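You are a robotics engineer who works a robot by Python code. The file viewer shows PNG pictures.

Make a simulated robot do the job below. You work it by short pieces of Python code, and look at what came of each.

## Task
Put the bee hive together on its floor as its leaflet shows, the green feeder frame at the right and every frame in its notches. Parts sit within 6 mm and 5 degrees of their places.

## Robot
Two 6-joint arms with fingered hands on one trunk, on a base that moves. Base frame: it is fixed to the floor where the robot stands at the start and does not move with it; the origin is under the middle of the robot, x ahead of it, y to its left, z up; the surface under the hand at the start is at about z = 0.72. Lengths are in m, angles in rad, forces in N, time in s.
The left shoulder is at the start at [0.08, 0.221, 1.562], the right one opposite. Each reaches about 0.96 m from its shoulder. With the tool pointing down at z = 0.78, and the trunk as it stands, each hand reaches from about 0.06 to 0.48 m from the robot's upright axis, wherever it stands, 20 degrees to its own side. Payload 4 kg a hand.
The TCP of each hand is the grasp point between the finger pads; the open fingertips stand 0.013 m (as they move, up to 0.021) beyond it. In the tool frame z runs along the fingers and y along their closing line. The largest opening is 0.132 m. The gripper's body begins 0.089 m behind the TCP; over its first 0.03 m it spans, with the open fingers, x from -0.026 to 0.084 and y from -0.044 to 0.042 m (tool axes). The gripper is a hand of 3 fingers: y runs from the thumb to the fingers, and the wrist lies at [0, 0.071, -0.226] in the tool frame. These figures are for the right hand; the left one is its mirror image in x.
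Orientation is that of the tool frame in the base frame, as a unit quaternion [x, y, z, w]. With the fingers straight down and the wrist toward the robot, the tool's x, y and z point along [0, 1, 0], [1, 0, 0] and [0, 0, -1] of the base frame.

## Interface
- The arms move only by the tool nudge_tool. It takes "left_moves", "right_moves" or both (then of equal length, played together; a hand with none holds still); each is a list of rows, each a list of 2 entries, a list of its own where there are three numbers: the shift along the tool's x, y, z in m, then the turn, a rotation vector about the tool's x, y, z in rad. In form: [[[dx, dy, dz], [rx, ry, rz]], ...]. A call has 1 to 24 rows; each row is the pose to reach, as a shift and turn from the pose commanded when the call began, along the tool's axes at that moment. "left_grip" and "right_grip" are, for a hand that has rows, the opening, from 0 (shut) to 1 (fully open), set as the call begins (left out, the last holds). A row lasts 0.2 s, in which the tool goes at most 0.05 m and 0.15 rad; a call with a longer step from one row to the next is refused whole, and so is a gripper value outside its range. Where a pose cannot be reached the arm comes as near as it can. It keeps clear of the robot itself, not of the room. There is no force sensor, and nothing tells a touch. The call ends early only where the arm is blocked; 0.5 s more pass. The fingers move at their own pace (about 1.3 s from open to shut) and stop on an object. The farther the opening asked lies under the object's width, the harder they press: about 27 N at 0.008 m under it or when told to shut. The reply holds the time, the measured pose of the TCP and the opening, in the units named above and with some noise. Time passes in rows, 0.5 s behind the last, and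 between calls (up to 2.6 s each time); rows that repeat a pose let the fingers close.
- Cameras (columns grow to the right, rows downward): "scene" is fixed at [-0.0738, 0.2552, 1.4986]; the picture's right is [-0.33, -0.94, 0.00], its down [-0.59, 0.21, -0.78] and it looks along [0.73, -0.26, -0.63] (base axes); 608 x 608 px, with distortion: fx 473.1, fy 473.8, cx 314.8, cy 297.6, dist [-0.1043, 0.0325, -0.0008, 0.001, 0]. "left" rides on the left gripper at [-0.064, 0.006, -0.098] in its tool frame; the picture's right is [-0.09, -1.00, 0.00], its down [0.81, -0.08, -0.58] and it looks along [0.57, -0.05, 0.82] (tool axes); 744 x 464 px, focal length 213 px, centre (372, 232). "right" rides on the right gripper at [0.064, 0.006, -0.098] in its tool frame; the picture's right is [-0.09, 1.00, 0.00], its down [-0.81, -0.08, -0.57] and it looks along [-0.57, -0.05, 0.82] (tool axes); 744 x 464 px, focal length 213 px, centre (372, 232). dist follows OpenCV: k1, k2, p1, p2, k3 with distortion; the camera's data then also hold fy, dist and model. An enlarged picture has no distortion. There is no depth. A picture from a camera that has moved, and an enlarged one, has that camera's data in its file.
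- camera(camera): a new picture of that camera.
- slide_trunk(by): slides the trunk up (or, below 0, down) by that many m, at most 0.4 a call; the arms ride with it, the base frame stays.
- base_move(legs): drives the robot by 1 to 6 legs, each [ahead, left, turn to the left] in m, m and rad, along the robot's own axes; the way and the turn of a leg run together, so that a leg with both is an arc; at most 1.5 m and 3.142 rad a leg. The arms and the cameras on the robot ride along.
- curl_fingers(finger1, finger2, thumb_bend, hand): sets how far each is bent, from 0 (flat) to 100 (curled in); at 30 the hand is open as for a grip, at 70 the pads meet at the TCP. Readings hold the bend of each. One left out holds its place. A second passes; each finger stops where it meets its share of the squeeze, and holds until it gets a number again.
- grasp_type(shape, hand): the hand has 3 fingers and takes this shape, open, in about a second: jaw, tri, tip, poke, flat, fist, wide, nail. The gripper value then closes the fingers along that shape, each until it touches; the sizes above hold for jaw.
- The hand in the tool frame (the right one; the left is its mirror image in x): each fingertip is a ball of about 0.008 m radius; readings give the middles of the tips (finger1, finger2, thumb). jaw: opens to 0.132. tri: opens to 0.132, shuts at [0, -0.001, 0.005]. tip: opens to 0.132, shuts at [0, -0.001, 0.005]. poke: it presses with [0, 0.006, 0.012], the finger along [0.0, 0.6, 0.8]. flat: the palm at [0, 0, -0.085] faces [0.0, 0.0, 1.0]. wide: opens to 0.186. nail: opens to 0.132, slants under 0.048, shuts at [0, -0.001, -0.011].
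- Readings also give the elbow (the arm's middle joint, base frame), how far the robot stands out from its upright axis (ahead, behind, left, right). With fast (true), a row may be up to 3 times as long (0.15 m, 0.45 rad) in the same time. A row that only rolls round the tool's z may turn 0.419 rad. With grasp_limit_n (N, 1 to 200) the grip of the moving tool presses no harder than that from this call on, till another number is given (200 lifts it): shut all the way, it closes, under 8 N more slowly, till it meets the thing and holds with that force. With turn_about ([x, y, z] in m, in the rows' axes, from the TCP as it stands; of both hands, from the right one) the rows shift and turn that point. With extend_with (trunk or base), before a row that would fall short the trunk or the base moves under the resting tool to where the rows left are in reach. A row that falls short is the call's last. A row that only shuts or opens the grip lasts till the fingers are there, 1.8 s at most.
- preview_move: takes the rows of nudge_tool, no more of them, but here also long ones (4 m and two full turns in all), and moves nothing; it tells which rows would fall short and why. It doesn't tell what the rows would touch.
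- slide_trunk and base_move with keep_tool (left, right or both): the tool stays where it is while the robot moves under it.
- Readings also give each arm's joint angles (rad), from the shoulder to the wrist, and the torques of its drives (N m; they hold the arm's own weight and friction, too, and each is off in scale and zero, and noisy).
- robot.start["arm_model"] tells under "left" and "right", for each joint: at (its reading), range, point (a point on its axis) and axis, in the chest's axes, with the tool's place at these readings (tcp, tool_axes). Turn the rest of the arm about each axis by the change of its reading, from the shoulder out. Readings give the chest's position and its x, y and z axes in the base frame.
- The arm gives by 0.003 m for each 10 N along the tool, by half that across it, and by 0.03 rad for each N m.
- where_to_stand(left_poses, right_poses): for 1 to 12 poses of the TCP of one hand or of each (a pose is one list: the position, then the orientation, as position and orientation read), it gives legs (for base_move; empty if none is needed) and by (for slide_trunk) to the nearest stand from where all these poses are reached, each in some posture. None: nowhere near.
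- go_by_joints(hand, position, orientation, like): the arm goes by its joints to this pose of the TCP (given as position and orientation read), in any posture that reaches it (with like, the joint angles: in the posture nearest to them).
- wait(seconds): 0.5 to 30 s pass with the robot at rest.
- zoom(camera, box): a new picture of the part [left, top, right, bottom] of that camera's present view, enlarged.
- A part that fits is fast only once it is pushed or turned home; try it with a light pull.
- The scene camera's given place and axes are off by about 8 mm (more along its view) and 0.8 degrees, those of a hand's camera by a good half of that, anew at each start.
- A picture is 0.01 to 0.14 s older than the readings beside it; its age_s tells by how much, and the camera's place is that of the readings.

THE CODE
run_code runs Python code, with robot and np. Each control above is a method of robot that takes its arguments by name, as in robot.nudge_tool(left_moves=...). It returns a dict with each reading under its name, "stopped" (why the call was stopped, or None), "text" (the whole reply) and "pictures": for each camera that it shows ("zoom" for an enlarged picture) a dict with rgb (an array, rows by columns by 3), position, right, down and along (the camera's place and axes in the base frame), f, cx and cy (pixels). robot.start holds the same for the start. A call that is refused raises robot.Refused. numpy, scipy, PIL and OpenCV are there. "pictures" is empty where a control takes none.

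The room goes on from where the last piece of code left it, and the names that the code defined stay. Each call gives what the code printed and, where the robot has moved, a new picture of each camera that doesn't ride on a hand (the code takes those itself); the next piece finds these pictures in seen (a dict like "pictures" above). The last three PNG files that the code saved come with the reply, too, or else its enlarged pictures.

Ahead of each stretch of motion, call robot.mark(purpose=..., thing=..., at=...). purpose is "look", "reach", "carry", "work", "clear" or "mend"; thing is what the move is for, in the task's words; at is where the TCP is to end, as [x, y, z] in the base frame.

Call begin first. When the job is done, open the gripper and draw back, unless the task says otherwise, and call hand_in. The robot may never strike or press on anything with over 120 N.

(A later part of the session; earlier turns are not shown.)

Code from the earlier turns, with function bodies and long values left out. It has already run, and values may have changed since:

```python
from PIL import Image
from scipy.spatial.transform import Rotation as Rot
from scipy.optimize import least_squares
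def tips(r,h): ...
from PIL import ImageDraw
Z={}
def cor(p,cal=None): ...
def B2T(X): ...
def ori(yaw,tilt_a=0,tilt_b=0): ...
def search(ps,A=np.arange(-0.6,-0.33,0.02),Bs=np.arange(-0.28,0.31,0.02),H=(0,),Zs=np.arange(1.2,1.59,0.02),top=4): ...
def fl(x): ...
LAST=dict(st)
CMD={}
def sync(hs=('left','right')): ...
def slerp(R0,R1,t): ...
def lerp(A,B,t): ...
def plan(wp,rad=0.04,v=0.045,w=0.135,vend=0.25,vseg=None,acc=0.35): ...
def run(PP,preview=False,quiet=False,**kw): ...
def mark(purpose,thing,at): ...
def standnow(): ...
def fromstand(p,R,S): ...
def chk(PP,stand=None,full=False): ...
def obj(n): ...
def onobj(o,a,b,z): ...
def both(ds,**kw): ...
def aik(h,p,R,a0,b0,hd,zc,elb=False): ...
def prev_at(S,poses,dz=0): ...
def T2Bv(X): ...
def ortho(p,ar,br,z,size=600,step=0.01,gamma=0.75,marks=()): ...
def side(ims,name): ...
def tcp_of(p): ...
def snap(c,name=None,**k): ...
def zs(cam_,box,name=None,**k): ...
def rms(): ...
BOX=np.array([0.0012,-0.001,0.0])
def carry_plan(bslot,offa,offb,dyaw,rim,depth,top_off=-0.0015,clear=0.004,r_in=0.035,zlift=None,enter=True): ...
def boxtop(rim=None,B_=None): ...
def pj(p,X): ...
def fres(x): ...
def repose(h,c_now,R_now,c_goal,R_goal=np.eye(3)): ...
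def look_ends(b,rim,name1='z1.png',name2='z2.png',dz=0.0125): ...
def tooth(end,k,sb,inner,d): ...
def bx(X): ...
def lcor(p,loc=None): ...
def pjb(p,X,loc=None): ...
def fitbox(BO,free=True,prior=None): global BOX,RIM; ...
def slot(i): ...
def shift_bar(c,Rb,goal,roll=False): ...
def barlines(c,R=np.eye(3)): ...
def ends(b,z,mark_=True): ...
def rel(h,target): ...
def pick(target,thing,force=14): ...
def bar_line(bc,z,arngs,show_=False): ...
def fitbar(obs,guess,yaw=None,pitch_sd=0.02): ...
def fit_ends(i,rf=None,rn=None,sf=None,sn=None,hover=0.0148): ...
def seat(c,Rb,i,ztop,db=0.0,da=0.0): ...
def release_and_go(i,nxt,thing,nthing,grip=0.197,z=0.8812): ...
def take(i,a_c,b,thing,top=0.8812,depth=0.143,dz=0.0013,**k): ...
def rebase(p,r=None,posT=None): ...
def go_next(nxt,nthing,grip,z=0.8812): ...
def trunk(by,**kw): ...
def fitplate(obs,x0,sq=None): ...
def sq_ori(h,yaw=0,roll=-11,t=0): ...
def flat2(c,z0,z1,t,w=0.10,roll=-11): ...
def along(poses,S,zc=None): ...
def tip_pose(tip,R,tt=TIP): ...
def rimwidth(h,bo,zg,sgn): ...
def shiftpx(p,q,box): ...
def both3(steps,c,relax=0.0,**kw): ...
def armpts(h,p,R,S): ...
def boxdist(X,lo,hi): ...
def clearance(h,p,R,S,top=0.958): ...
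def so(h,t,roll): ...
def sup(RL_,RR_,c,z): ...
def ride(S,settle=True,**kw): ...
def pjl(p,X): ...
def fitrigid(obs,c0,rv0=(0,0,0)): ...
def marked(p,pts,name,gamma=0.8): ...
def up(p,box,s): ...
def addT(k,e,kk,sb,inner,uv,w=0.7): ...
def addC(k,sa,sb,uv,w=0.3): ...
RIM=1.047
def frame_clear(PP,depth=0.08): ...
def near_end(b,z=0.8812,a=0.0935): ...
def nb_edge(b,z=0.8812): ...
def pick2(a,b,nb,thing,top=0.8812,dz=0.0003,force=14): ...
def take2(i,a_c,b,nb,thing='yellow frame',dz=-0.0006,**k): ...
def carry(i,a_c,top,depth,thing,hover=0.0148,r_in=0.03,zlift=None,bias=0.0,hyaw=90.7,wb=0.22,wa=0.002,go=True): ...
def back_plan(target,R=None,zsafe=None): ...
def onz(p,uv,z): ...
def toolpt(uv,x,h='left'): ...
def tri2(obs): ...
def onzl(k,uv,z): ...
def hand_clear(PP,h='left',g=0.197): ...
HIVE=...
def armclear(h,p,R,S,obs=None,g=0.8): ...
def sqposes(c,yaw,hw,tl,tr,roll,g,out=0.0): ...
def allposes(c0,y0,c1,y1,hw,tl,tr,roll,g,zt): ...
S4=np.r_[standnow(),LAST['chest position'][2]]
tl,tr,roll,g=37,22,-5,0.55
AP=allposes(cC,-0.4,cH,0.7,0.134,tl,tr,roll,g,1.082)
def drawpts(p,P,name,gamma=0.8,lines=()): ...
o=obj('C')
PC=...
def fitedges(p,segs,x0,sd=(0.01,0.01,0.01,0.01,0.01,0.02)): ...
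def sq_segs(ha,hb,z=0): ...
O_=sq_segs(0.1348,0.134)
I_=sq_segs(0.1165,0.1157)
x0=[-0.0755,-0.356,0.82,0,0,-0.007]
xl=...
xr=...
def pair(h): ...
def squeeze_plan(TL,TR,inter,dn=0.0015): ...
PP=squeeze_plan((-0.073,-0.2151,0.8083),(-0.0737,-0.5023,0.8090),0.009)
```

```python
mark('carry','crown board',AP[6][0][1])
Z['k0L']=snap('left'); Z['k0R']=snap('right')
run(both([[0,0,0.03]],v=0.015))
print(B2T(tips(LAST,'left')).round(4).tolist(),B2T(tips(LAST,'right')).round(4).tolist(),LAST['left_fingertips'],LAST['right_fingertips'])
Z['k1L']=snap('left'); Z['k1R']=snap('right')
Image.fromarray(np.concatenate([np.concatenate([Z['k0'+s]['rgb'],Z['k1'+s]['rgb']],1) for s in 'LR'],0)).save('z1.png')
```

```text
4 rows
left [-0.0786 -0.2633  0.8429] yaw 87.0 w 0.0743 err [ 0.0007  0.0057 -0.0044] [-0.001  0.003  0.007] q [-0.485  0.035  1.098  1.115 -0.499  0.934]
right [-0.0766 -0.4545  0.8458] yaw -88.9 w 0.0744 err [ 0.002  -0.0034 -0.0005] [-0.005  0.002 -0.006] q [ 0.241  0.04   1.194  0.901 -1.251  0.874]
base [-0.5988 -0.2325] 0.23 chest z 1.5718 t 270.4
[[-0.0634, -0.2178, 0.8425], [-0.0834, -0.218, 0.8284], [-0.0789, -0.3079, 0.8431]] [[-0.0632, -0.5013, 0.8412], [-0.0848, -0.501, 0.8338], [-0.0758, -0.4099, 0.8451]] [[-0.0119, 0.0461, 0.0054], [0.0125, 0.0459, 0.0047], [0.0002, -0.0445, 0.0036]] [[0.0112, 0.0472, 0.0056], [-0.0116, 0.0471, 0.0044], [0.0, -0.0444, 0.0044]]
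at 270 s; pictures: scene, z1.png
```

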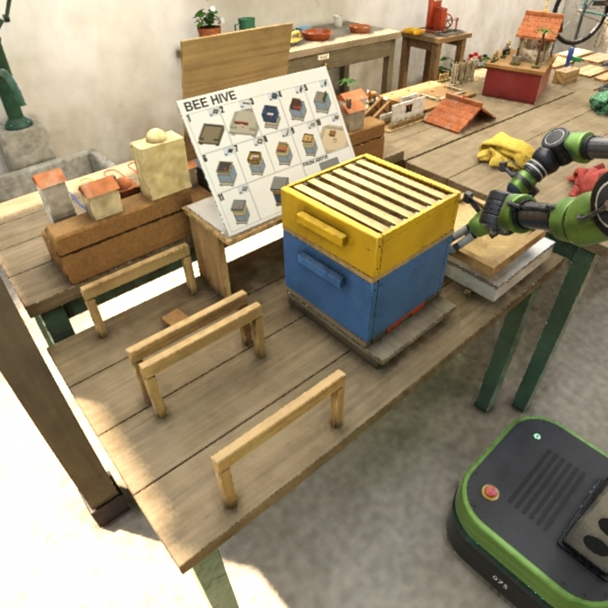

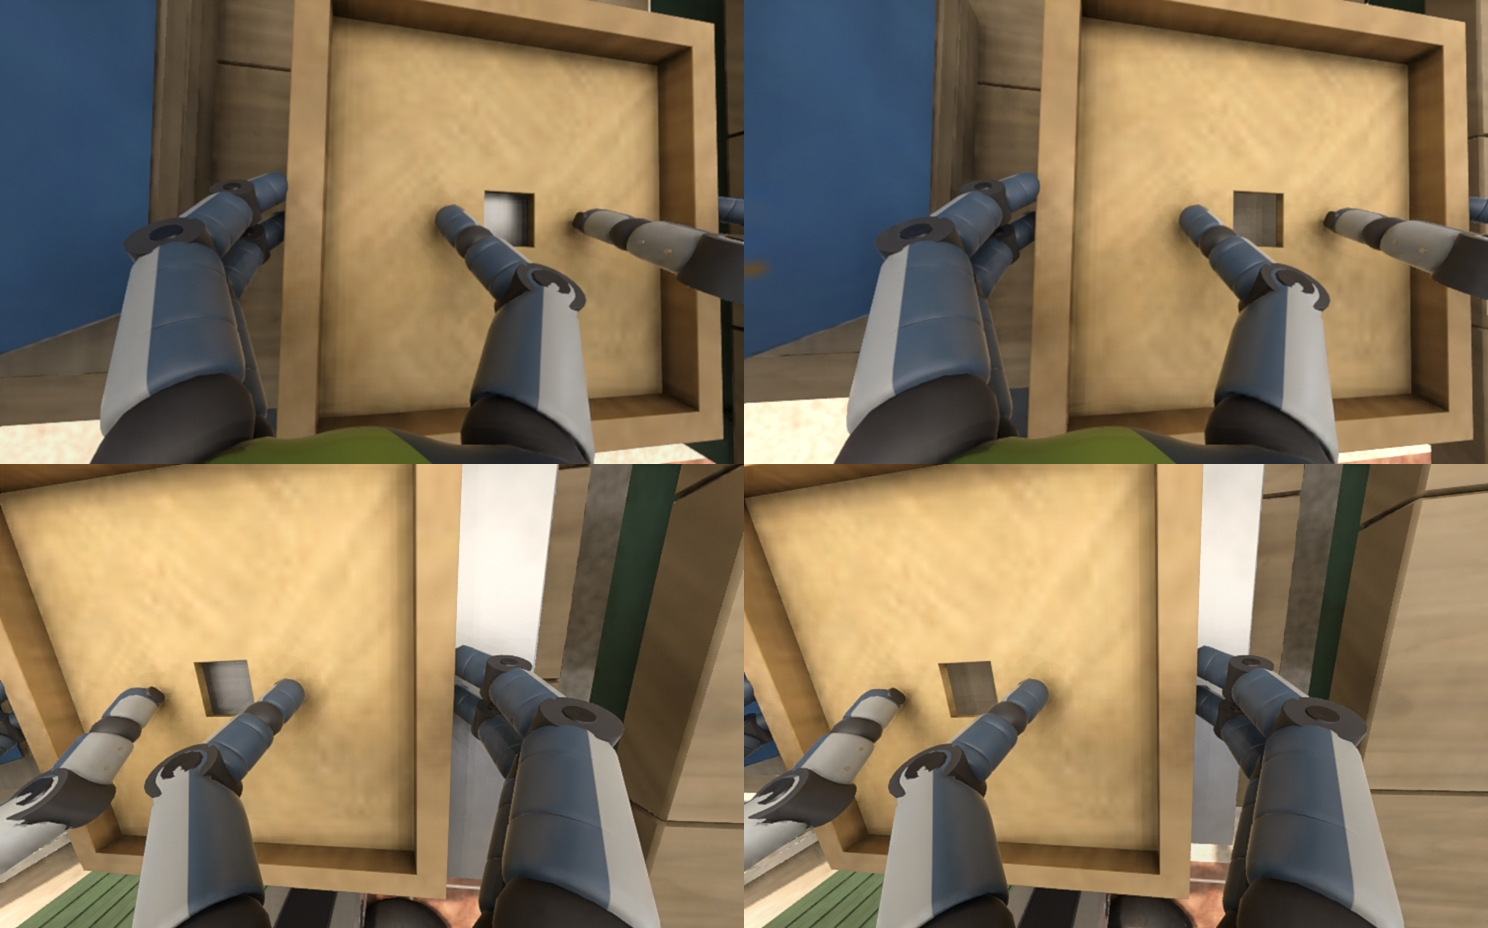

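```python
cnow=np.array([-0.074,-0.3585,0.8225]); dyaw=np.radians(1.2)
goal=np.array([0.0005,0.0015,1.0466+0.014]); zt=1.0466+0.034
steps=[(np.array([0.005,0.005,zt-cnow[2]]),[0,0,dyaw*0.2]),(np.r_[goal[:2]-cnow[:2],zt-cnow[2]],[0,0,dyaw]),(goal-cnow,[0,0,dyaw])]
PP=both3(steps,cnow,rad=[0.055,0.018],v=0.04,vseg=[0.04,0.04,0.02],acc=0.2)
chk(PP); print(min(armclear('left',p,R,S4) for p,R in PP['left']))
d=[(p-CMD['left'][0]) for p,R in PP['left']]; print([(round(float(cnow[1]+x[1]+0.134+0.018),3),round(float(cnow[2]+x[2]),3)) for x in d])
txt=run(PP,preview=True)['text']
```

```text
left min margin 0.22 at row 1 of 19; max pitch 1.67; min elbow z 1.19
right min margin 0.27 at row 8 of 19; max pitch 1.70; min elbow z 1.20
(0.021, 11)
[(-0.206, 0.837), (-0.206, 0.861), (-0.205, 0.895), (-0.204, 0.934), (-0.204, 0.973), (-0.203, 1.011), (-0.199, 1.049), (-0.173, 1.076), (-0.136, 1.081), (-0.098, 1.081), (-0.06, 1.081), (-0.022, 1.081), (0.016, 1.081), (0.054, 1.081), (0.091, 1.081), (0.121, 1.081), (0.144, 1.08), (0.153, 1.069), (0.153, 1.061)]
19 rows; every row is in reach
left fingertips at the last pose, as now bent (base frame): [[0.681, -0.027, 1.083], [0.663, -0.034, 1.069], [0.703, -0.116, 1.084]]
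right fingertips at the last pose, as now bent (base frame): [[0.79, -0.278, 1.08], [0.769, -0.287, 1.071], [0.741, -0.2, 1.084]]
at 270 s; pictures: scene
```

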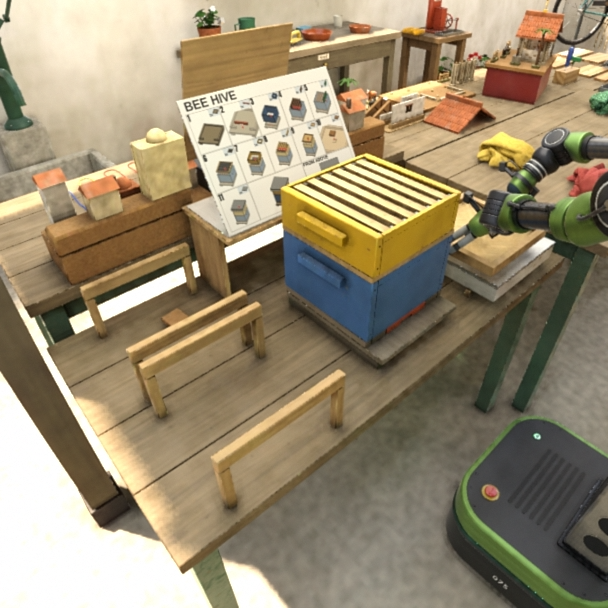

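```python
run(PP)
print(B2T(tips(LAST,'left')).round(4).tolist(),B2T(tips(LAST,'right')).round(4).tolist(),LAST['left_fingertips'],LAST['right_fingertips'])
Z['k2L']=snap('left'); Z['k2R']=snap('right')
Image.fromarray(np.concatenate([Z['k2L']['rgb'],Z['k2R']['rgb']],1)).save('z1.png')
Z['k2S']=zs('scene',[270,110,470,310],'z2.png',gamma=0.9)
```

```text
19 rows
left [-0.0059  0.1001  1.0829] yaw 88.4 w 0.0711 err [ 0.0008  0.0092 -0.0025] [ 0.005 -0.003  0.01 ] q [ 0.485  0.122  1.717  0.969 -1.653  1.012]
right [ 0.0011 -0.0943  1.0807] yaw -88.0 w 0.0722 err [ 0.0032 -0.0031 -0.0037] [-0.012  0.002 -0.012] q [-0.559  0.361  1.468  0.518 -1.152  1.923]
base [-0.5988 -0.2325] 0.23 chest z 1.5734 t 274.8
[[0.0076, 0.1436, 1.0836], [-0.0116, 0.1422, 1.069], [-0.0052, 0.0555, 1.0828]] [[0.0153, -0.1383, 1.0774], [-0.0069, -0.1378, 1.0684], [0.0012, -0.0497, 1.0797]] [[-0.0119, 0.0437, 0.0046], [0.0122, 0.0427, 0.0047], [0.0002, -0.0445, 0.0036]] [[0.0117, 0.0446, 0.005], [-0.0123, 0.044, 0.0051], [0.0, -0.0444, 0.0044]]
at 275 s; pictures: scene, z1.png, z2.png
```

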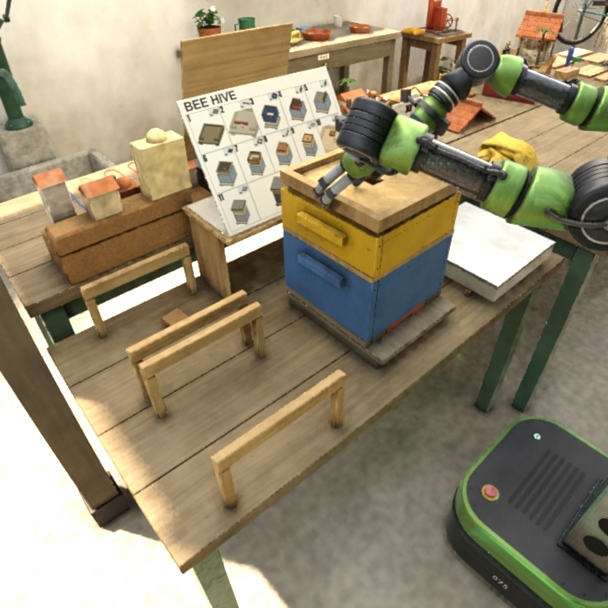

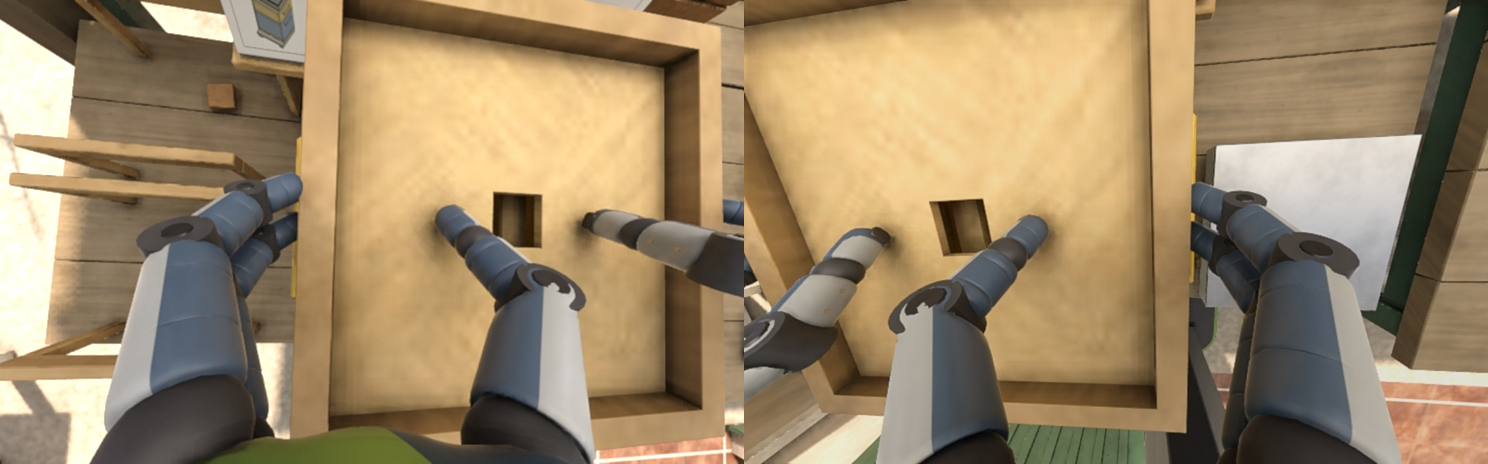

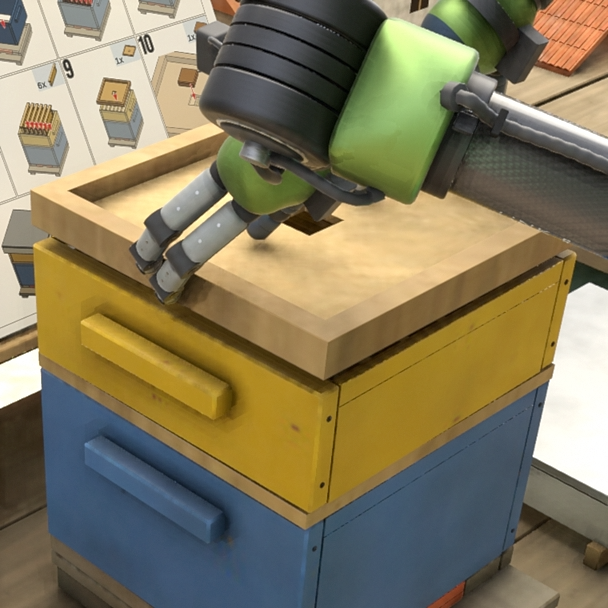

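```python
def corner_sheet(pts,name='z1.png',w=50,size=450,gamma=0.85,marks=()):
    "scene enlargements round the given table points, side by side; Z['c0'].. hold sheet coordinates"
    full=snap('scene'); sheet=Image.new('RGB',(size*len(pts),size))
    for i,X in enumerate(pts):
        uv=pjl(full,X)[0]; 
        # undo the lens model only roughly: centre the box on the distorted projection
        x0=int(np.clip(round(uv[0]-w/2),0,608-w)); y0=int(np.clip(round(uv[1]-w/2),0,608-w))
        p=zs('scene',[x0,y0,x0+w,y0+w]); H,Wd=p['rgb'].shape[:2]; ox,oy=(Wd-size)//2,(H-size)//2
        q=dict(p); q['rgb']=p['rgb'][oy:oy+size,ox:ox+size]; q['cx']=p['cx']-ox+size*i; q['cy']=p['cy']-oy; Z['c%d'%i]=q
        sheet.paste(Image.fromarray((255*(q['rgb']/255)**gamma).astype(np.uint8)),(size*i,0)); d=ImageDraw.Draw(sheet)
        for M in marks:
            u,v=pjl(q,M)[0]
            if size*i<=u<size*(i+1): d.ellipse([u-2,v-2,u+2,v+2],fill=(255,0,0))
    sheet.save(name)
CN=[(1,1),(-1,1),(-1,-1)]
corner_sheet([bx((sa*0.135,sb*0.134,0.015)) for sa,sb in CN],marks=[bx((sa*0.1348,sb*0.134,z)) for sa,sb in CN for z in(0,0.014,0.0395)])
```

```text
at 275 s; pictures: z1.png
```

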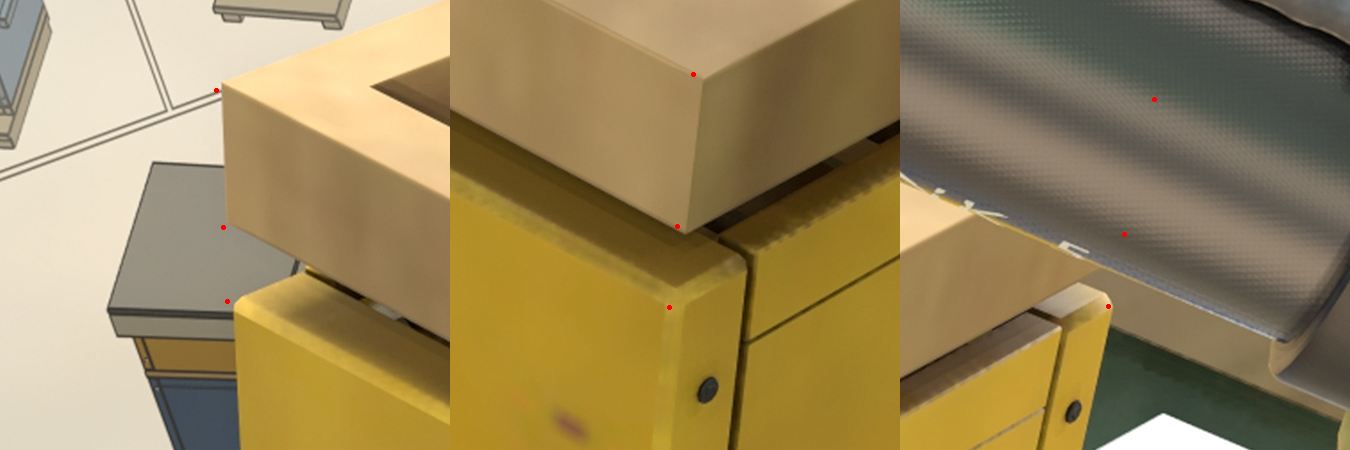

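```python
def fitmulti(pts,lines,x0,sd=(0.01,0.01,0.01,0.03,0.03,0.03)):
    "pts: (pic,X,uv); lines: (pic,A,B,[uv]); object frame; residuals in mm"
    def res(x):
        R=Rot.from_rotvec(x[3:6]).as_matrix(); r=[]
        for k,X,uv in pts:
            q=Z[k]; Xw=x[:3]+R@np.array(X); sc=np.linalg.norm(B2T(q['position'])-Xw)/q['f']*1000; r+=list((pjl(k,Xw)[0]-uv)*sc/0.3)
        for k,A,B_,uvs in lines:
            q=Z[k]; a,b=pjl(k,np.array([x[:3]+R@np.array(A),x[:3]+R@np.array(B_)])); n=np.array([-(b-a)[1],(b-a)[0]]); n/=np.linalg.norm(n); sc=np.linalg.norm(B2T(q['position'])-x[:3])/q['f']*1000
            r+=[(np.array(uv)-a)@n*sc/0.3 for uv in uvs]
        return np.r_[r,(x-np.array(x0))/np.array(sd)]
    s=least_squares(res,x0,x_scale=0.001,loss='soft_l1'); print('centre',s.x[:3].round(4),'rpy',np.degrees(s.x[3:]).round(2),'res mm',(s.fun[:-6]*0.3).round(1)); return s.x
ha,hb,hc=0.1348,0.134,0.0255
x=fitmulti([('c0',(ha,hb,hc),(223,85)),('c0',(ha,hb,0),(228,223)),('c1',(-ha,hb,hc),(704,79)),('c1',(-ha,hb,0),(686,235))],[('c2',(-ha,hb,0),(-ha,-hb,0),[(900,373),(1050,291)]),('c2',(-ha,hb,hc),(-ha,-hb,hc),[(900,250),(970,216)])],[0.0005,0.002,1.0606,0,0,0.0138],sd=(0.003,0.003,0.002,0.01,0.01,0.03))
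print(BOX,RIM)
```

```text
centre [-0.0011  0.0021  1.0603] rpy [ 0.42 -0.4   0.84] res mm [-0.   0.   0.  -0.  -0.   0.3  0.  -0.3 -0.  -0.1 -0.1  0.3]
[0.0005 0.0021 0.0138] 1.046606311607432
at 275 s; pictures: none, as the robot has not moved
```

```python
c=x[:3]; rv=np.array([-x[3],-x[4],np.radians(0.7)-x[5]])*[0.8,0.8,1]
d=np.array([0.0005,0.0013,1.0466])-c
PP=both3([(np.r_[d[:2],d[2]*0.45],rv),(d+[0,0,-0.002],rv)],c,v=0.006,rad=0.003)
run(PP); print(B2T(tips(LAST,'left')).round(4).tolist(),B2T(tips(LAST,'right')).round(4).tolist())
corner_sheet([bx((sa*0.135,sb*0.134,0.008)) for sa,sb in CN],marks=[bx((sa*0.1348,sb*0.134,z)) for sa,sb in CN for z in(0,0.0255)])
```

```text
5 rows
left [-0.0029  0.0997  1.0692] yaw 88.0 w 0.0717 err [0.0019 0.0095 0.0001] [ 0.012 -0.003  0.006] q [ 0.48   0.131  1.669  0.965 -1.639  0.983]
right [ 0.001  -0.0966  1.068 ] yaw -87.7 w 0.0721 err [ 0.0015 -0.0047 -0.0013] [-0.012  0.003 -0.004] q [-0.557  0.37   1.424  0.525 -1.133  1.902]
base [-0.5988 -0.2325] 0.23 chest z 1.572 t 276.4
[[0.0112, 0.1434, 1.0698], [-0.0078, 0.1429, 1.0552], [-0.0024, 0.0551, 1.0691]] [[0.0154, -0.1406, 1.0648], [-0.0069, -0.1403, 1.056], [0.0008, -0.052, 1.0667]]
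at 276 s; pictures: scene, z1.png
```

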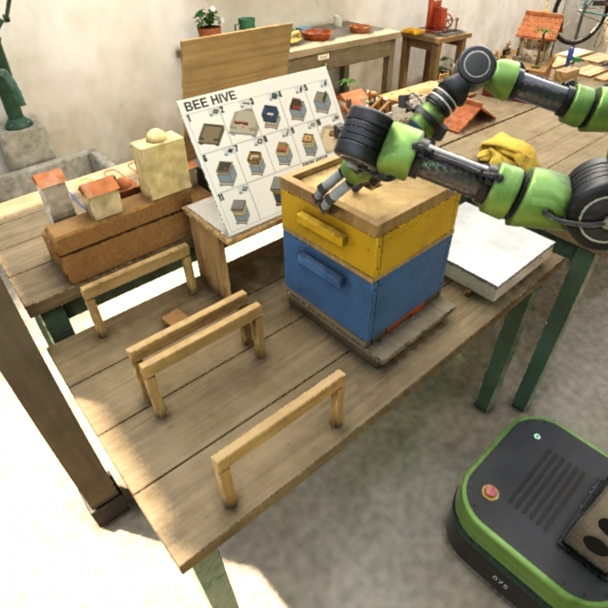

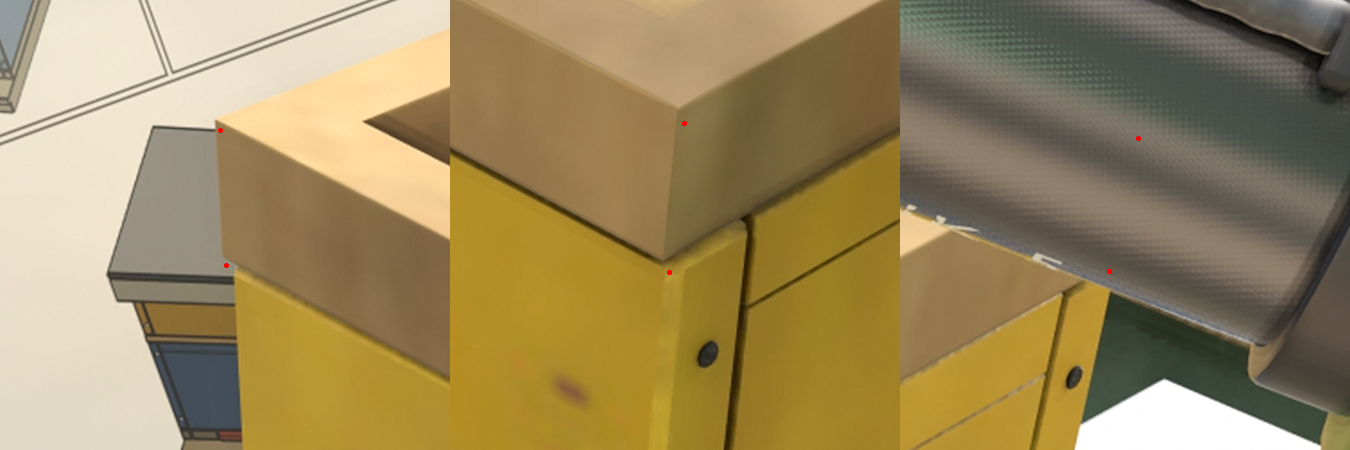

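```python
Z['rk']=zs('scene',[70,230,270,430],'z1.png',gamma=0.8)
print('cover tri',tri2([('cvs2',(164,293)),('cv1',(207,90))]),tri2([('cvs2',(285,216)),('cv1',(505,68))]))
print('bottom on table',onzl('cvs2',(169,311),0.72),'top at z',[onzl('cvs2',(164,291),z).tolist() for z in(0.728,0.73,0.732,0.734)])
HIVE['hive']=((-0.136,-0.134,0.7),(0.137,0.137,1.073))
for yw,yp in((187.5,180.7),(187.5,90.7),(-82.5,-89.3),(-82.5,180.7)):
    ps=[('left',np.array([0.249,0.381,0.733]),ori(yw)),('left',np.array([0.22,0.381,0.92]),ori(yw)),('left',np.array([0.05,0.22,1.11]),slerp(ori(yw),ori(yp),0.6)),('left',np.array([0,0.001,1.11]),ori(yp)),('left',np.array([0,0.001,1.065]),ori(yp))]
    r=fl(search(ps,A=np.arange(-0.5,-0.34,0.02),Bs=np.arange(-0.1,0.28,0.02),H=(0,),Zs=np.arange(1.3,1.59,0.02),top=4)); print(yw,yp,r)
    s=r[0]; S=(s[1],s[2],np.radians(s[3]),s[4]); print([armclear(h,p,R,S) for h,p,R in ps],[round(float(aik(h,p,R,*[np.array([v]) for v in S])[2][0]),2) for h,p,R in ps])
```

```text
cover tri (array([0.2857, 0.4083, 0.7357]), [0.002, 0.002]) (array([0.2928, 0.3598, 0.7357]), [0.0019, 0.0019])
bottom on table [0.2928 0.4039 0.72  ] top at z [[0.2938, 0.4034, 0.728], [0.2916, 0.4041, 0.73], [0.2893, 0.4049, 0.732], [0.287, 0.4056, 0.734]]
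187.5 180.7 [(0.1, -0.38, 0.2, 0.0, 1.46), (0.1, -0.36, 0.18, 0.0, 1.48), (0.1, -0.36, 0.16, 0.0, 1.48), (0.1, -0.36, 0.2, 0.0, 1.48)]
[(0.173, 11), (0.181, 11), (0.104, 14), (0.061, 0), (0.028, 14)] [0.51, 1.15, 1.86, 1.86, 1.77]
187.5 90.7 [(0.16, -0.36, 0.22, 0.0, 1.46), (0.16, -0.36, 0.2, 0.0, 1.46), (0.15, -0.36, 0.24, 0.0, 1.46), (0.14, -0.38, 0.26, 0.0, 1.44)]
[(0.173, 11), (0.181, 11), (0.079, 15), (0.073, 14), (0.028, 14)] [0.56, 1.17, 1.8, 1.72, 1.61]
-82.5 -89.3 [(-0.48, -0.36, -0.08, 0.0, 1.54), (-0.49, -0.36, -0.1, 0.0, 1.52), (-0.49, -0.38, -0.08, 0.0, 1.52), (-0.49, -0.38, -0.1, 0.0, 1.52)]
[(0.08, 6), (0.076, 0), (0.057, 0), (0.053, 0), (0.028, 14)] [0.96, 1.37, 2.06, 2.45, 2.36]
-82.5 180.7 [(-0.06, -0.36, 0.02, 0.0, 1.44), (-0.06, -0.36, 0.0, 0.0, 1.44), (-0.07, -0.36, -0.06, 0.0, 1.42), (-0.07, -0.36, -0.02, 0.0, 1.44)]
[(0.097, 0), (0.046, 0), (0.034, 0), (0.002, 0), (0.026, 3)] [1.11, 1.75, 2.03, 1.99, 1.86]
at 276 s; pictures: z1.png
```

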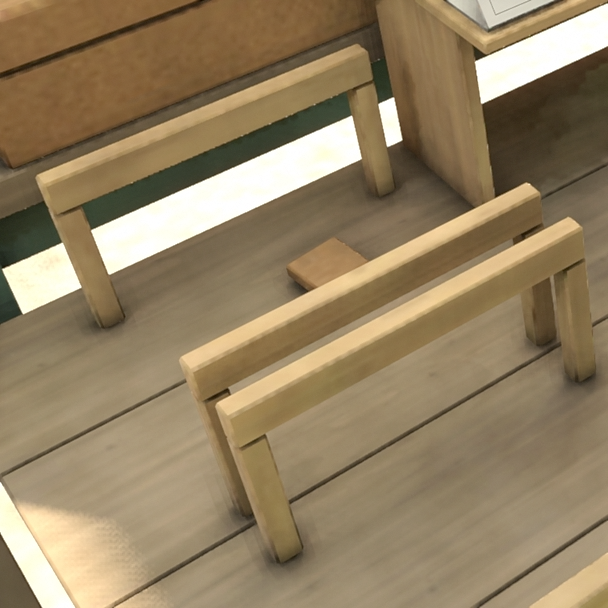

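```python
cR=np.array([-0.076,-0.393,0.772]); cRH=np.array([0.0005,0.0015,1.064])
for tl_,tr_,roll_,g_ in[(38,25,-6,0.55),(42,30,-6,0.55),(45,35,-6,0.55),(45,45,-6,0.55)]:
    APr=allposes(cR,-0.5,cRH,0.7,0.152,tl_,tr_,roll_,g_,1.118); ps=[x for y in APr for x in y]
    for Zs in(np.arange(1.45,1.59,0.02),[1.47]):
        r=fl(search(ps,A=np.arange(-0.72,-0.4,0.02),Bs=np.arange(-0.34,0.0,0.02),H=(0,),Zs=Zs,top=2)); s=r[0]; S=(s[1],s[2],0,s[4])
        print(tl_,tr_,r,[armclear('left',x[0][1],x[0][2],S) for x in APr[:3]])
S3=(-0.36,0.18,0.0,1.47)
for pos,R in[((0.0,-0.27,1.12),ori(-165,20)),((0.0,-0.27,1.10),ori(-175,20)),((0.02,-0.3,1.12),ori(-160,25)),((0.0,-0.27,1.12),ori(-165,20,-20))]:
    print(pos,[round(float(v[0]),2) for v in aik('right',np.array(pos),R,*[np.array([v]) for v in S3])],armclear('right',np.array(pos),R,S3),armpts('right',np.array(pos),R,S3)[0].round(2))
```

```text
38 25 [(0.16, -0.72, -0.34, 0.0, 1.47), (0.16, -0.72, -0.32, 0.0, 1.47)] [(0.02, 11), (0.026, 11), (0.039, 11)]
38 25 [(0.16, -0.72, -0.34, 0.0, 1.47), (0.16, -0.72, -0.32, 0.0, 1.47)] [(0.02, 11), (0.026, 11), (0.039, 11)]
42 30 [(0.19, -0.72, -0.32, 0.0, 1.47), (0.19, -0.72, -0.34, 0.0, 1.47)] [(0.031, 11), (0.037, 11), (0.044, 11)]
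42 30 [(0.19, -0.72, -0.32, 0.0, 1.47), (0.19, -0.72, -0.34, 0.0, 1.47)] [(0.031, 11), (0.037, 11), (0.044, 11)]
45 35 [(0.21, -0.72, -0.3, 0.0, 1.45), (0.21, -0.7, -0.28, 0.0, 1.47)] [(0.039, 11), (0.044, 11), (0.049, 11)]
45 35 [(0.21, -0.7, -0.28, 0.0, 1.47), (0.21, -0.7, -0.3, 0.0, 1.47)] [(0.039, 11), (0.044, 11), (0.049, 11)]
45 45 [(0.23, -0.7, -0.24, 0.0, 1.45), (0.23, -0.72, -0.28, 0.0, 1.45)] [(0.039, 11), (0.044, 11), (0.049, 11)]
45 45 [(0.21, -0.7, -0.28, 0.0, 1.47), (0.21, -0.68, -0.26, 0.0, 1.47)] [(0.039, 11), (0.044, 11), (0.049, 11)]
(0.0, -0.27, 1.12) [0.11, 1.09, 1.75] (0.051, 0) [-0.27 -0.05  1.09]
(0.0, -0.27, 1.1) [0.11, 1.09, 1.62] (0.064, 0) [-0.28 -0.03  1.09]
(0.02, -0.3, 1.12) [0.22, 1.09, 1.73] (0.041, 0) [-0.26 -0.07  1.09]
(0.0, -0.27, 1.12) [-0.03, 1.1, 1.56] (0.086, 0) [-0.31 -0.    1.1 ]
at 276 s; pictures: none, as the robot has not moved
```

```python
print({k:LAST[k] for k in LAST if 'stand' in k or 'out' in k})
S3=(-0.365,0.18,0.0); dzT=1.47-LAST['chest position'][2]
pL,RL=CMD['left']; pR,RR=CMD['right']
gL=fromstand(np.array([0.18,0.43,1.03-dzT]),ori(165,5),S3); gR=fromstand(np.array([0.01,-0.31,1.12-dzT]),ori(-160,25),S3)
print(gL[0],gR[0])
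WL=[(pL+[0,0.022,0.001],RL),(pL+[0,0.024,0.05],RL),gL]
WR=[(pR+[0,-0.022,0.001],RR),(pR+[0,-0.028,0.05],RR),gR]
PP=plan({'left':WL,'right':WR},rad=[0.006,0.025],v=0.046,vseg=[0.01,0.03,0.046],acc=0.3)
chk(PP); run(PP,preview=True); print([np.round(p,3).tolist() for p,R in PP['left'][:8]])
# clearance of both arms from the hive while driving and lowering the trunk
s0=standnow(); out=[]
for f in np.linspace(0,1,7):
    Sf=(s0[0]+f*(S3[0]-s0[0]),s0[1]+f*(S3[1]-s0[1]),0,1.572); sh=np.array([Sf[0]-s0[0],Sf[1]-s0[1],0])
    out.append((armclear('left',gL[0]+sh,gL[1],Sf)[0],armclear('right',gR[0]+sh,gR[1],Sf)[0],min(hand_clear({'left':[(gL[0]+sh,gL[1])]},g=0.65).values())))
print(out); Sf=S3+(1.47,); print(armclear('left',gL[0]+sh+[0,0,dzT],gL[1],Sf),armclear('right',gR[0]+sh+[0,0,dzT],gR[1],Sf))
```

```text
{'stands out': [0.637, 0.29, 0.486, 0.318], "left joints allow a turn about the tool's z of": [4.189, -1.745], "right joints allow a turn about the tool's z of": [0.698, -5.236], 'left hand out of reach, approached as far as the arm can': 'row 2 (row 2: the arm is stretched; short by 0.003 m and 0.0 rad)'}
[-0.0548  0.0197  1.132 ] [-0.2218 -0.721   1.222 ]
left min margin 0.25 at row 4 of 20; max pitch 1.72; min elbow z 1.20
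right min margin 0.12 at row 14 of 20; max pitch 1.74; min elbow z 1.20
20 rows; every row is in reach
left fingertips at the last pose, as now bent (base frame): [[0.623, -0.152, 1.122], [0.626, -0.176, 1.121], [0.712, -0.153, 1.13]]
right fingertips at the last pose, as now bent (base frame): [[0.775, -0.944, 1.201], [0.759, -0.926, 1.198], [0.825, -0.878, 1.236]]
[[-0.005, 0.1, 1.07], [-0.005, 0.109, 1.071], [-0.005, 0.113, 1.087], [-0.005, 0.113, 1.113], [-0.008, 0.108, 1.12], [-0.011, 0.102, 1.121], [-0.015, 0.095, 1.122], [-0.018, 0.089, 1.123]]
[(0.089, 0.439, 0.209), (0.089, 0.366, 0.176), (0.096, 0.296, 0.146), (0.122, 0.229, 0.111), (0.159, 0.169, 0.082), (0.183, 0.123, 0.1), (0.227, 0.093, 0.159)]
(0.2, 0) (0.044, 0)
at 276 s; pictures: scene
```

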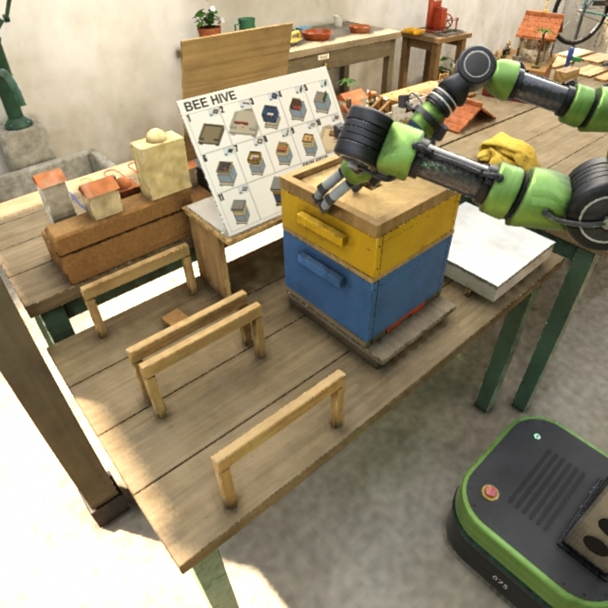

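```python
mark('clear','crown board',gL[0]); run(PP)
corner_sheet([bx((sa*0.135,sb*0.134,0.008)) for sa,sb in CN],marks=[bx((sa*0.1348,sb*0.134,z)) for sa,sb in CN for z in(0,0.0255)])
Z['k3L']=snap('left','l.png')
```

```text
20 rows
left [-0.0543  0.0212  1.1314] yaw 165.0 w 0.0717 err [ 0.0005  0.0016 -0.0006] [-0.    -0.002 -0.002] q [ 0.14   0.075  2.051  0.271 -1.382  2.784]
right [-0.2218 -0.7207  1.2209] yaw -157.7 w 0.0726 err [ 0.0001  0.0003 -0.0011] [ 0.003 -0.004  0.003] q [ 1.134  0.005  2.299  1.115 -1.737  2.147]
base [-0.5988 -0.2325] 0.23 chest z 1.572 t 281.0
at 281 s; pictures: scene, z1.png, l.png
```

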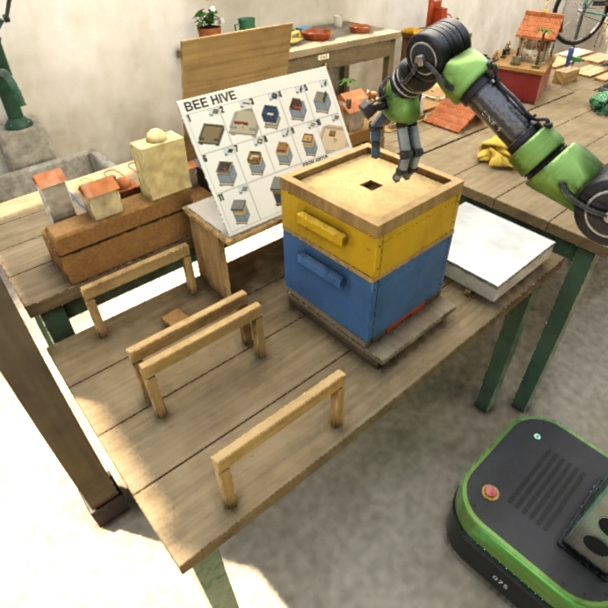

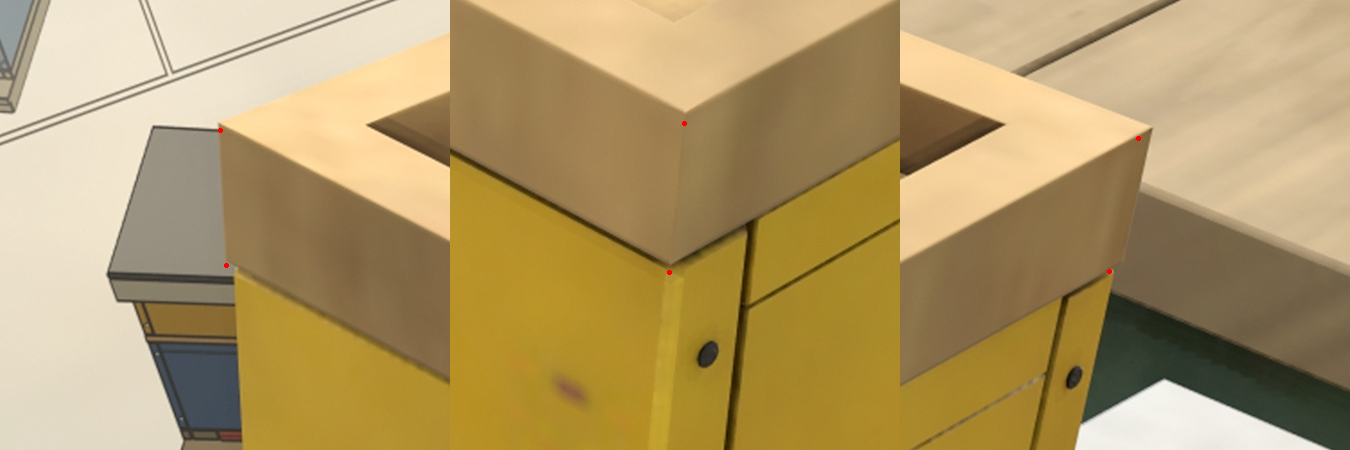

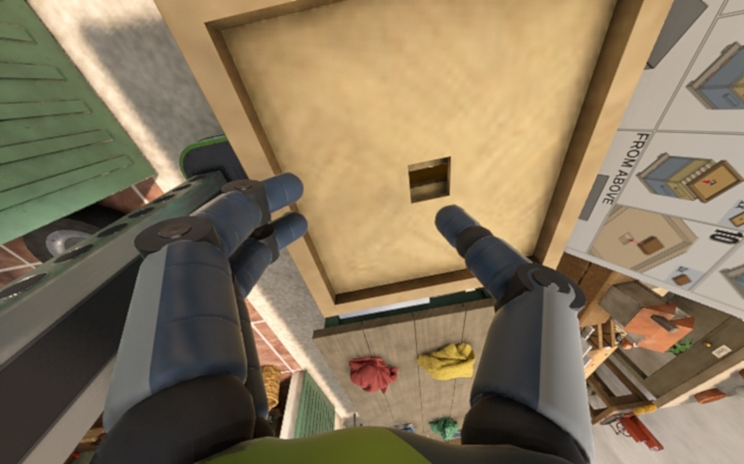

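```python
x=fitmulti([('c0',(ha,hb,hc),(218,123)),('c1',(-ha,hb,hc),(686,113)),('c1',(-ha,hb,0),(670,266)),('c2',(-ha,-hb,hc),(1152,128)),('c2',(-ha,-hb,0),(1122,263)),('c0',(ha,hb,0),(224,261))],[],[0.0005,0.002,1.0466,0,0,0.0138],sd=(0.003,0.003,0.0005,0.002,0.002,0.03)); XC=x
Z['hole']=zs('scene',[345,160,395,210],'z1.png')
def densify(W,n=4):
    out=[W[0]]
    for a,b in zip(W[:-1],W[1:]): out+=[lerp(a,b,t) for t in np.linspace(0,1,n+1)[1:]]
    return out
Wc=[(np.array([0.215,0.378,0.93]),ori(176)),(np.array([0.22,0.378,0.79]),ori(187.5)),(np.array([0.249,0.381,0.733]),ori(187.5)),(np.array([0.225,0.38,0.80]),ori(185)),(np.array([0.21,0.37,0.93]),ori(172)),(np.array([0.05,0.22,1.11]),ori(115)),(np.array([0,0.001,1.11]),ori(90.7)),(np.array([0,0.001,1.065]),ori(90.7))]
for S in[(-0.36,0.0,0,1.45),(-0.36,0.04,0,1.45),(-0.36,0.08,0,1.46),(-0.36,0.04,0,1.43),(-0.36,0.12,0,1.46)]:
    print(S,[round(float(aik('left',p,R,*[np.array([v]) for v in S])[0][0]),2) for p,R in Wc],min(armclear('left',p,R,S) for p,R in Wc[:-1]),prev_at(S,{'left':Wc},dz=S[3]-LAST['chest position'][2]))
```

```text
centre [-0.003   0.005   1.0503] rpy [-0.04  0.23  0.59] res mm [ 0.   0.1 -0.1  0.3  0.1 -0.1 -0.2  0.2 -0.1 -0.   0.3 -0.2]
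(-0.36, 0.0, 0, 1.45) [0.73, 0.43, 0.13, 0.45, 0.71, -0.17, -0.06, 0.07] (-0.002, 0) left hand would fall short: row 6, 7 (row 6: joint 5 at its end (1 is at the shoulder); short by 0.042 m and 0.14 rad; another posture of the arm reaches the last pose; with extend_with the robot looks for a place from which the rows are in reach)
(-0.36, 0.04, 0, 1.45) [0.74, 0.48, 0.17, 0.49, 0.72, -0.12, -0.0, 0.12] (0.007, 0) left hand would fall short: row 6, 7 (row 6: joint 5 at its end (1 is at the shoulder); short by 0.025 m and 0.087 rad; another posture of the arm reaches the last pose; with extend_with the robot looks for a place from which the rows are in reach)
(-0.36, 0.08, 0, 1.46) [0.73, 0.45, 0.16, 0.48, 0.71, -0.04, 0.07, 0.19] (0.028, 0) left hand would fall short: row 2, 3 (row 2: joint 6 at its end (1 is at the shoulder); short by 0.023 m and 0.052 rad; another posture of the arm reaches the last pose; with extend_with the robot looks for a place from which the rows are in reach)
(-0.36, 0.04, 0, 1.43) [0.69, 0.54, 0.24, 0.56, 0.67, -0.17, -0.06, 0.06] (-0.01, 0) left hand would fall short: row 6, 7 (row 6: joint 5 at its end (1 is at the shoulder); short by 0.045 m and 0.157 rad; another posture of the arm reaches the last pose; with extend_with the robot looks for a place from which the rows are in reach)
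(-0.36, 0.12, 0, 1.46) [0.69, 0.46, 0.18, 0.49, 0.68, 0.01, 0.12, 0.24] (0.043, 0) left hand would fall short: row 2, 3, 4 (row 2: joint 6 at its end (1 is at the shoulder); short by 0.092 m and 0.14 rad; another posture of the arm reaches the last pose; with extend_with the robot looks for a place from which the rows are in reach)
at 281 s; pictures: scene, z1.png
```

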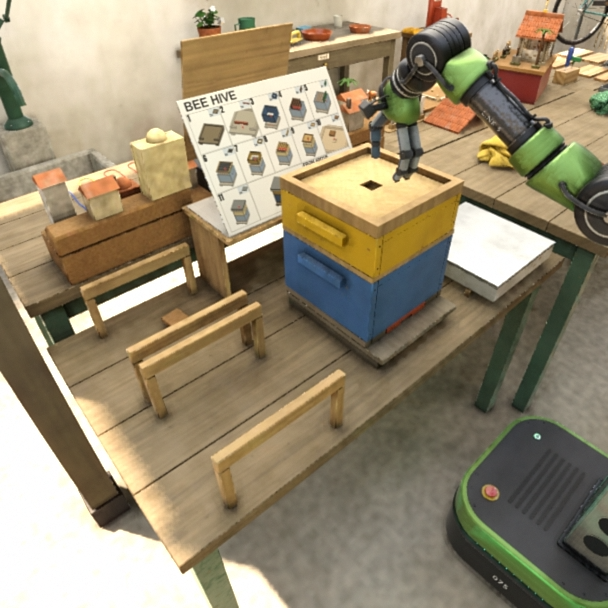

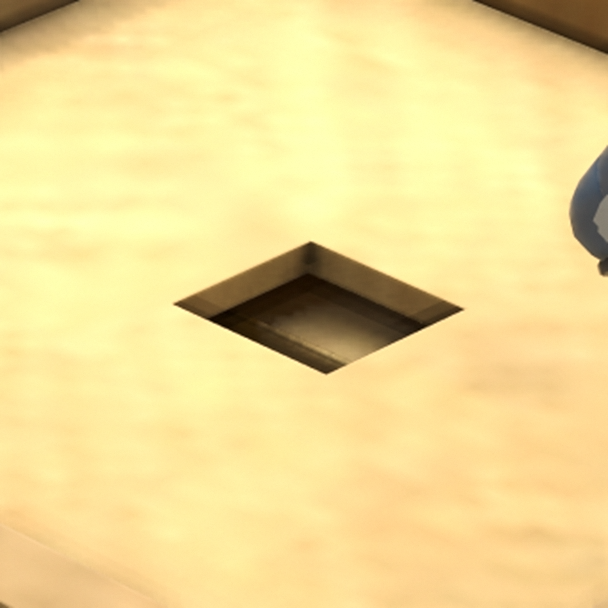

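```python
S3=(-0.365,0.055,0,1.45); S4r=(-0.69,-0.25,0,1.45); dzT=S3[3]-LAST['chest position'][2]
Wc=[(np.array([0.21,0.372,0.92]),ori(176)),(np.array([0.22,0.378,0.79]),ori(185)),(np.array([0.249,0.381,0.733]),ori(185)),(np.array([0.225,0.38,0.80]),ori(182)),(np.array([0.21,0.37,0.93]),ori(170)),(np.array([0.185,0.35,1.11]),ori(135,15))]
print([round(float(aik('left',p,R,*[np.array([v]) for v in S3])[0][0]),2) for p,R in Wc],min(armclear('left',p,R,S3) for p,R in Wc),prev_at(S3,{'left':Wc},dz=dzT))
Wp=[(Wc[-1][0]+[S4r[0]-S3[0],S4r[1]-S3[1],0],Wc[-1][1]),(np.array([0,0.001,1.11]),ori(90.7)),(np.array([0,0.001,1.065]),ori(90.7))]
print([round(float(aik('left',p,R,*[np.array([v]) for v in S4r])[0][0]),2) for p,R in Wp],[armclear('left',p,R,S4r) for p,R in Wp],prev_at(S4r,{'left':Wp},dz=dzT))
Wp2=[Wp[0],(np.array([0,0.001,1.11]),ori(180.7)),(np.array([0,0.001,1.065]),ori(180.7))]
print([round(float(aik('left',p,R,*[np.array([v]) for v in S4r])[0][0]),2) for p,R in Wp2],prev_at(S4r,{'left':Wp2},dz=dzT))
APr=allposes(cR,-0.5,cRH,0.7,0.152,45,42,-6,0.55,1.118)
print([[round(float(aik(h,p,R,*[np.array([v]) for v in S4r])[0][0]),2) for h,p,R in x_] for x_ in APr])
s0=standnow(); sh=np.array([S3[0]-s0[0],S3[1]-s0[1],dzT])
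for h in('left','right'): print(h,(CMD[h][0]+sh).round(3),armclear(h,CMD[h][0]+sh,CMD[h][1],S3))
print(hand_clear({'left':[(CMD['left'][0]+sh*[f,f,z],CMD['left'][1]) for f,z in[(0.6,0),(0.8,0),(1,0),(1,0.5),(1,1)]]},g=0.55))
```

```text
[0.75, 0.47, 0.16, 0.48, 0.72, 0.25] (0.083, 0) every row is in reach
[0.25, -0.06, 0.02] [(0.082, 14), (0.073, 14), (0.028, 14)] left hand would fall short: row 2 (row 2: joint 5 at its end (1 is at the shoulder); short by 0.007 m and 0.052 rad; another posture of the arm reaches the last pose; with extend_with the robot looks for a place from which the rows are in reach)
[0.25, 0.44, 0.55] left hand would fall short: row 2, 3 (row 2: joint 6 at its end (1 is at the shoulder); short by 0.016 m and 0.087 rad; no clear posture reaches the last pose from here; it does with the base -0.071 m ahead and -0.071 to the left; it does with the tool turned by [-0.244, -0.105, 0.0] rad about the base axes; with extend_with the robot looks for a place from which the rows are in reach)
[[0.29, 0.31], [0.26, 0.33], [0.53, 0.5], [0.48, 0.22], [0.41, 0.51], [0.22, 0.78], [0.29, 0.72], [0.21, 0.76]]
left [0.179 0.307 1.01 ] (0.083, 0)
right [ 0.012 -0.433  1.1  ] (0.061, 0)
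{'ledge': 0.075, 'leaf1': 0.036, 'leaf2': 0.031, 'leaf3': 0.044}
at 281 s; pictures: scene
```

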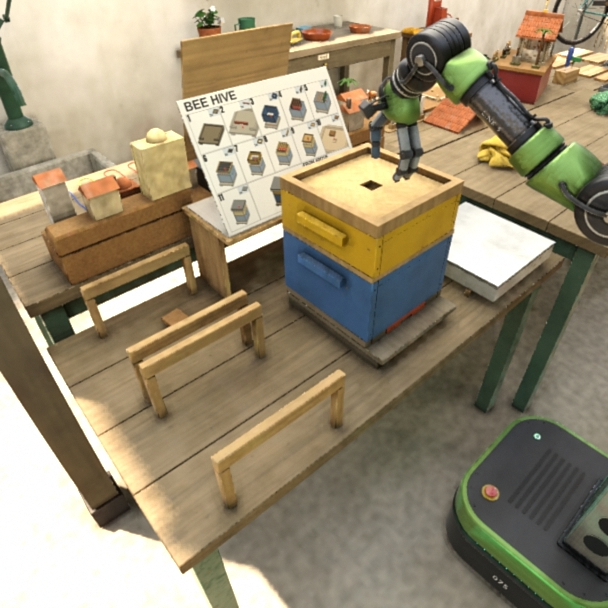

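```python
mark('reach','brown cover',(0.249,0.381,0.733))
ride(S3[:3],settle=False); sync()
S4=np.r_[standnow(),1.45]; dzT=1.45-LAST['chest position'][2]
hc_=hand_clear({'left':[(CMD['left'][0]+[0,0,dzT*z],CMD['left'][1]) for z in(0,0.5,1)]},g=0.55); ac=[armclear(h,CMD[h][0]+[0,0,dzT],CMD[h][1],S4)[0] for h in CMD]; print(hc_,ac)
if min(hc_.values())>0.015 and min(ac)>0.03:
    trunk(float(dzT)); sync(); Z['q1']=snap('left','l.png')
```

```text
left [0.1795 0.3074 1.1303] yaw 165.0 w 0.0717 err [-0.0003  0.0014 -0.0017] [-0.001 -0.005 -0.002] q [ 0.14   0.072  2.054  0.271 -1.382  2.782]
right [ 0.0121 -0.4337  1.2211] yaw -157.9 w 0.0726 err [ 0.0009  0.0005 -0.0009] [ 0.002 -0.003  0.002] q [ 1.133  0.005  2.299  1.11  -1.738  2.145]
base [-0.3608  0.0516] -0.29 chest z 1.573 t 283.6
{'ledge': 0.072, 'leaf1': 0.036, 'leaf2': 0.031, 'leaf3': 0.044} [0.08, 0.06]
left [0.1835 0.3096 1.0077] yaw 165.0 w 0.0717 err [0.0039 0.0022 0.0004] [-0.001  0.002 -0.   ] q [ 0.141  0.072  2.053  0.272 -1.382  2.782]
right [ 0.0127 -0.432   1.0994] yaw -158.0 w 0.0726 err [0.0006 0.0017 0.0013] [-0.002  0.003 -0.002] q [ 1.133  0.005  2.299  1.11  -1.738  2.145]
base [-0.3606  0.0518] -0.29 chest z 1.4495 t 285.8
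at 286 s; pictures: scene, l.png
```

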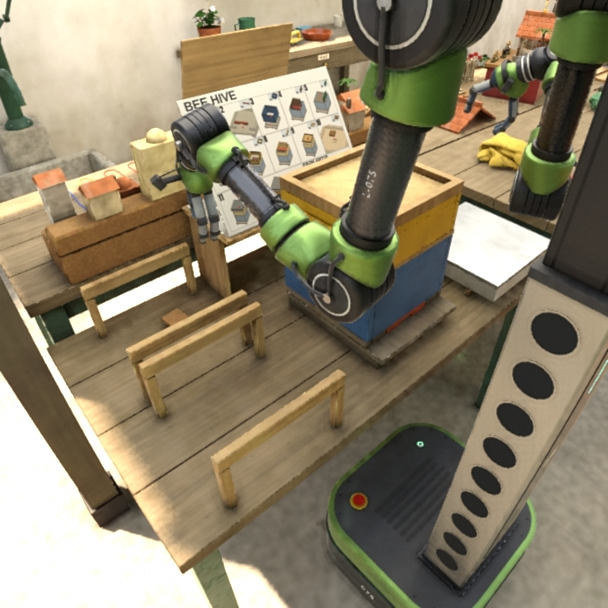

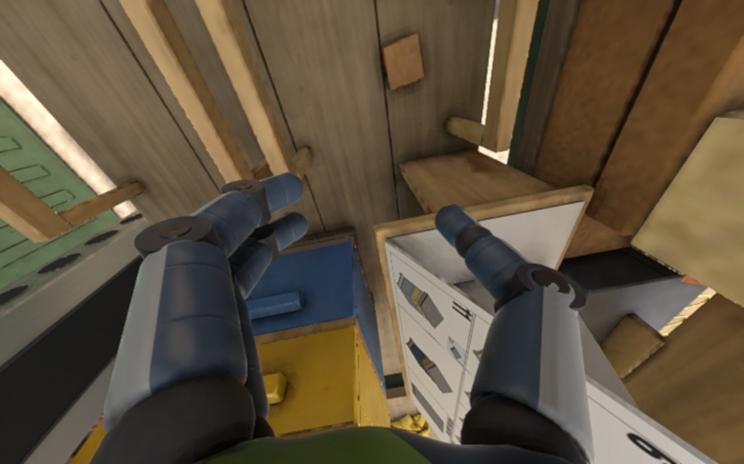

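```python
Z['q2']=zs('left',[340,15,480,102],'z1.png',gamma=0.7)
im=ortho(Z['q1'],(0.08,0.38),(0.28,0.46),0.871,size=600,step=0.02); im2=ortho(Z['q2'],(0.22,0.31),(0.34,0.43),0.73,size=600); side([im,im2],'z2.png')
print('far rail (scene)',onzl('rk',(37,176),0.871),onzl('rk',(47,188),0.871),onzl('rk',(358,44),0.871),onzl('rk',(371,54),0.871))
print('near rail (scene)',onzl('rk',(181,357),0.871),onzl('rk',(194,371),0.871))
```

```text
far rail (scene) [0.3448 0.5452 0.871 ] [0.3259 0.545  0.871 ] [0.3422 0.2789 0.871 ] [0.3218 0.2785 0.871 ]
near rail (scene) [0.0995 0.5468 0.871 ] [0.0825 0.5461 0.871 ]
at 286 s; pictures: z1.png, z2.png
```

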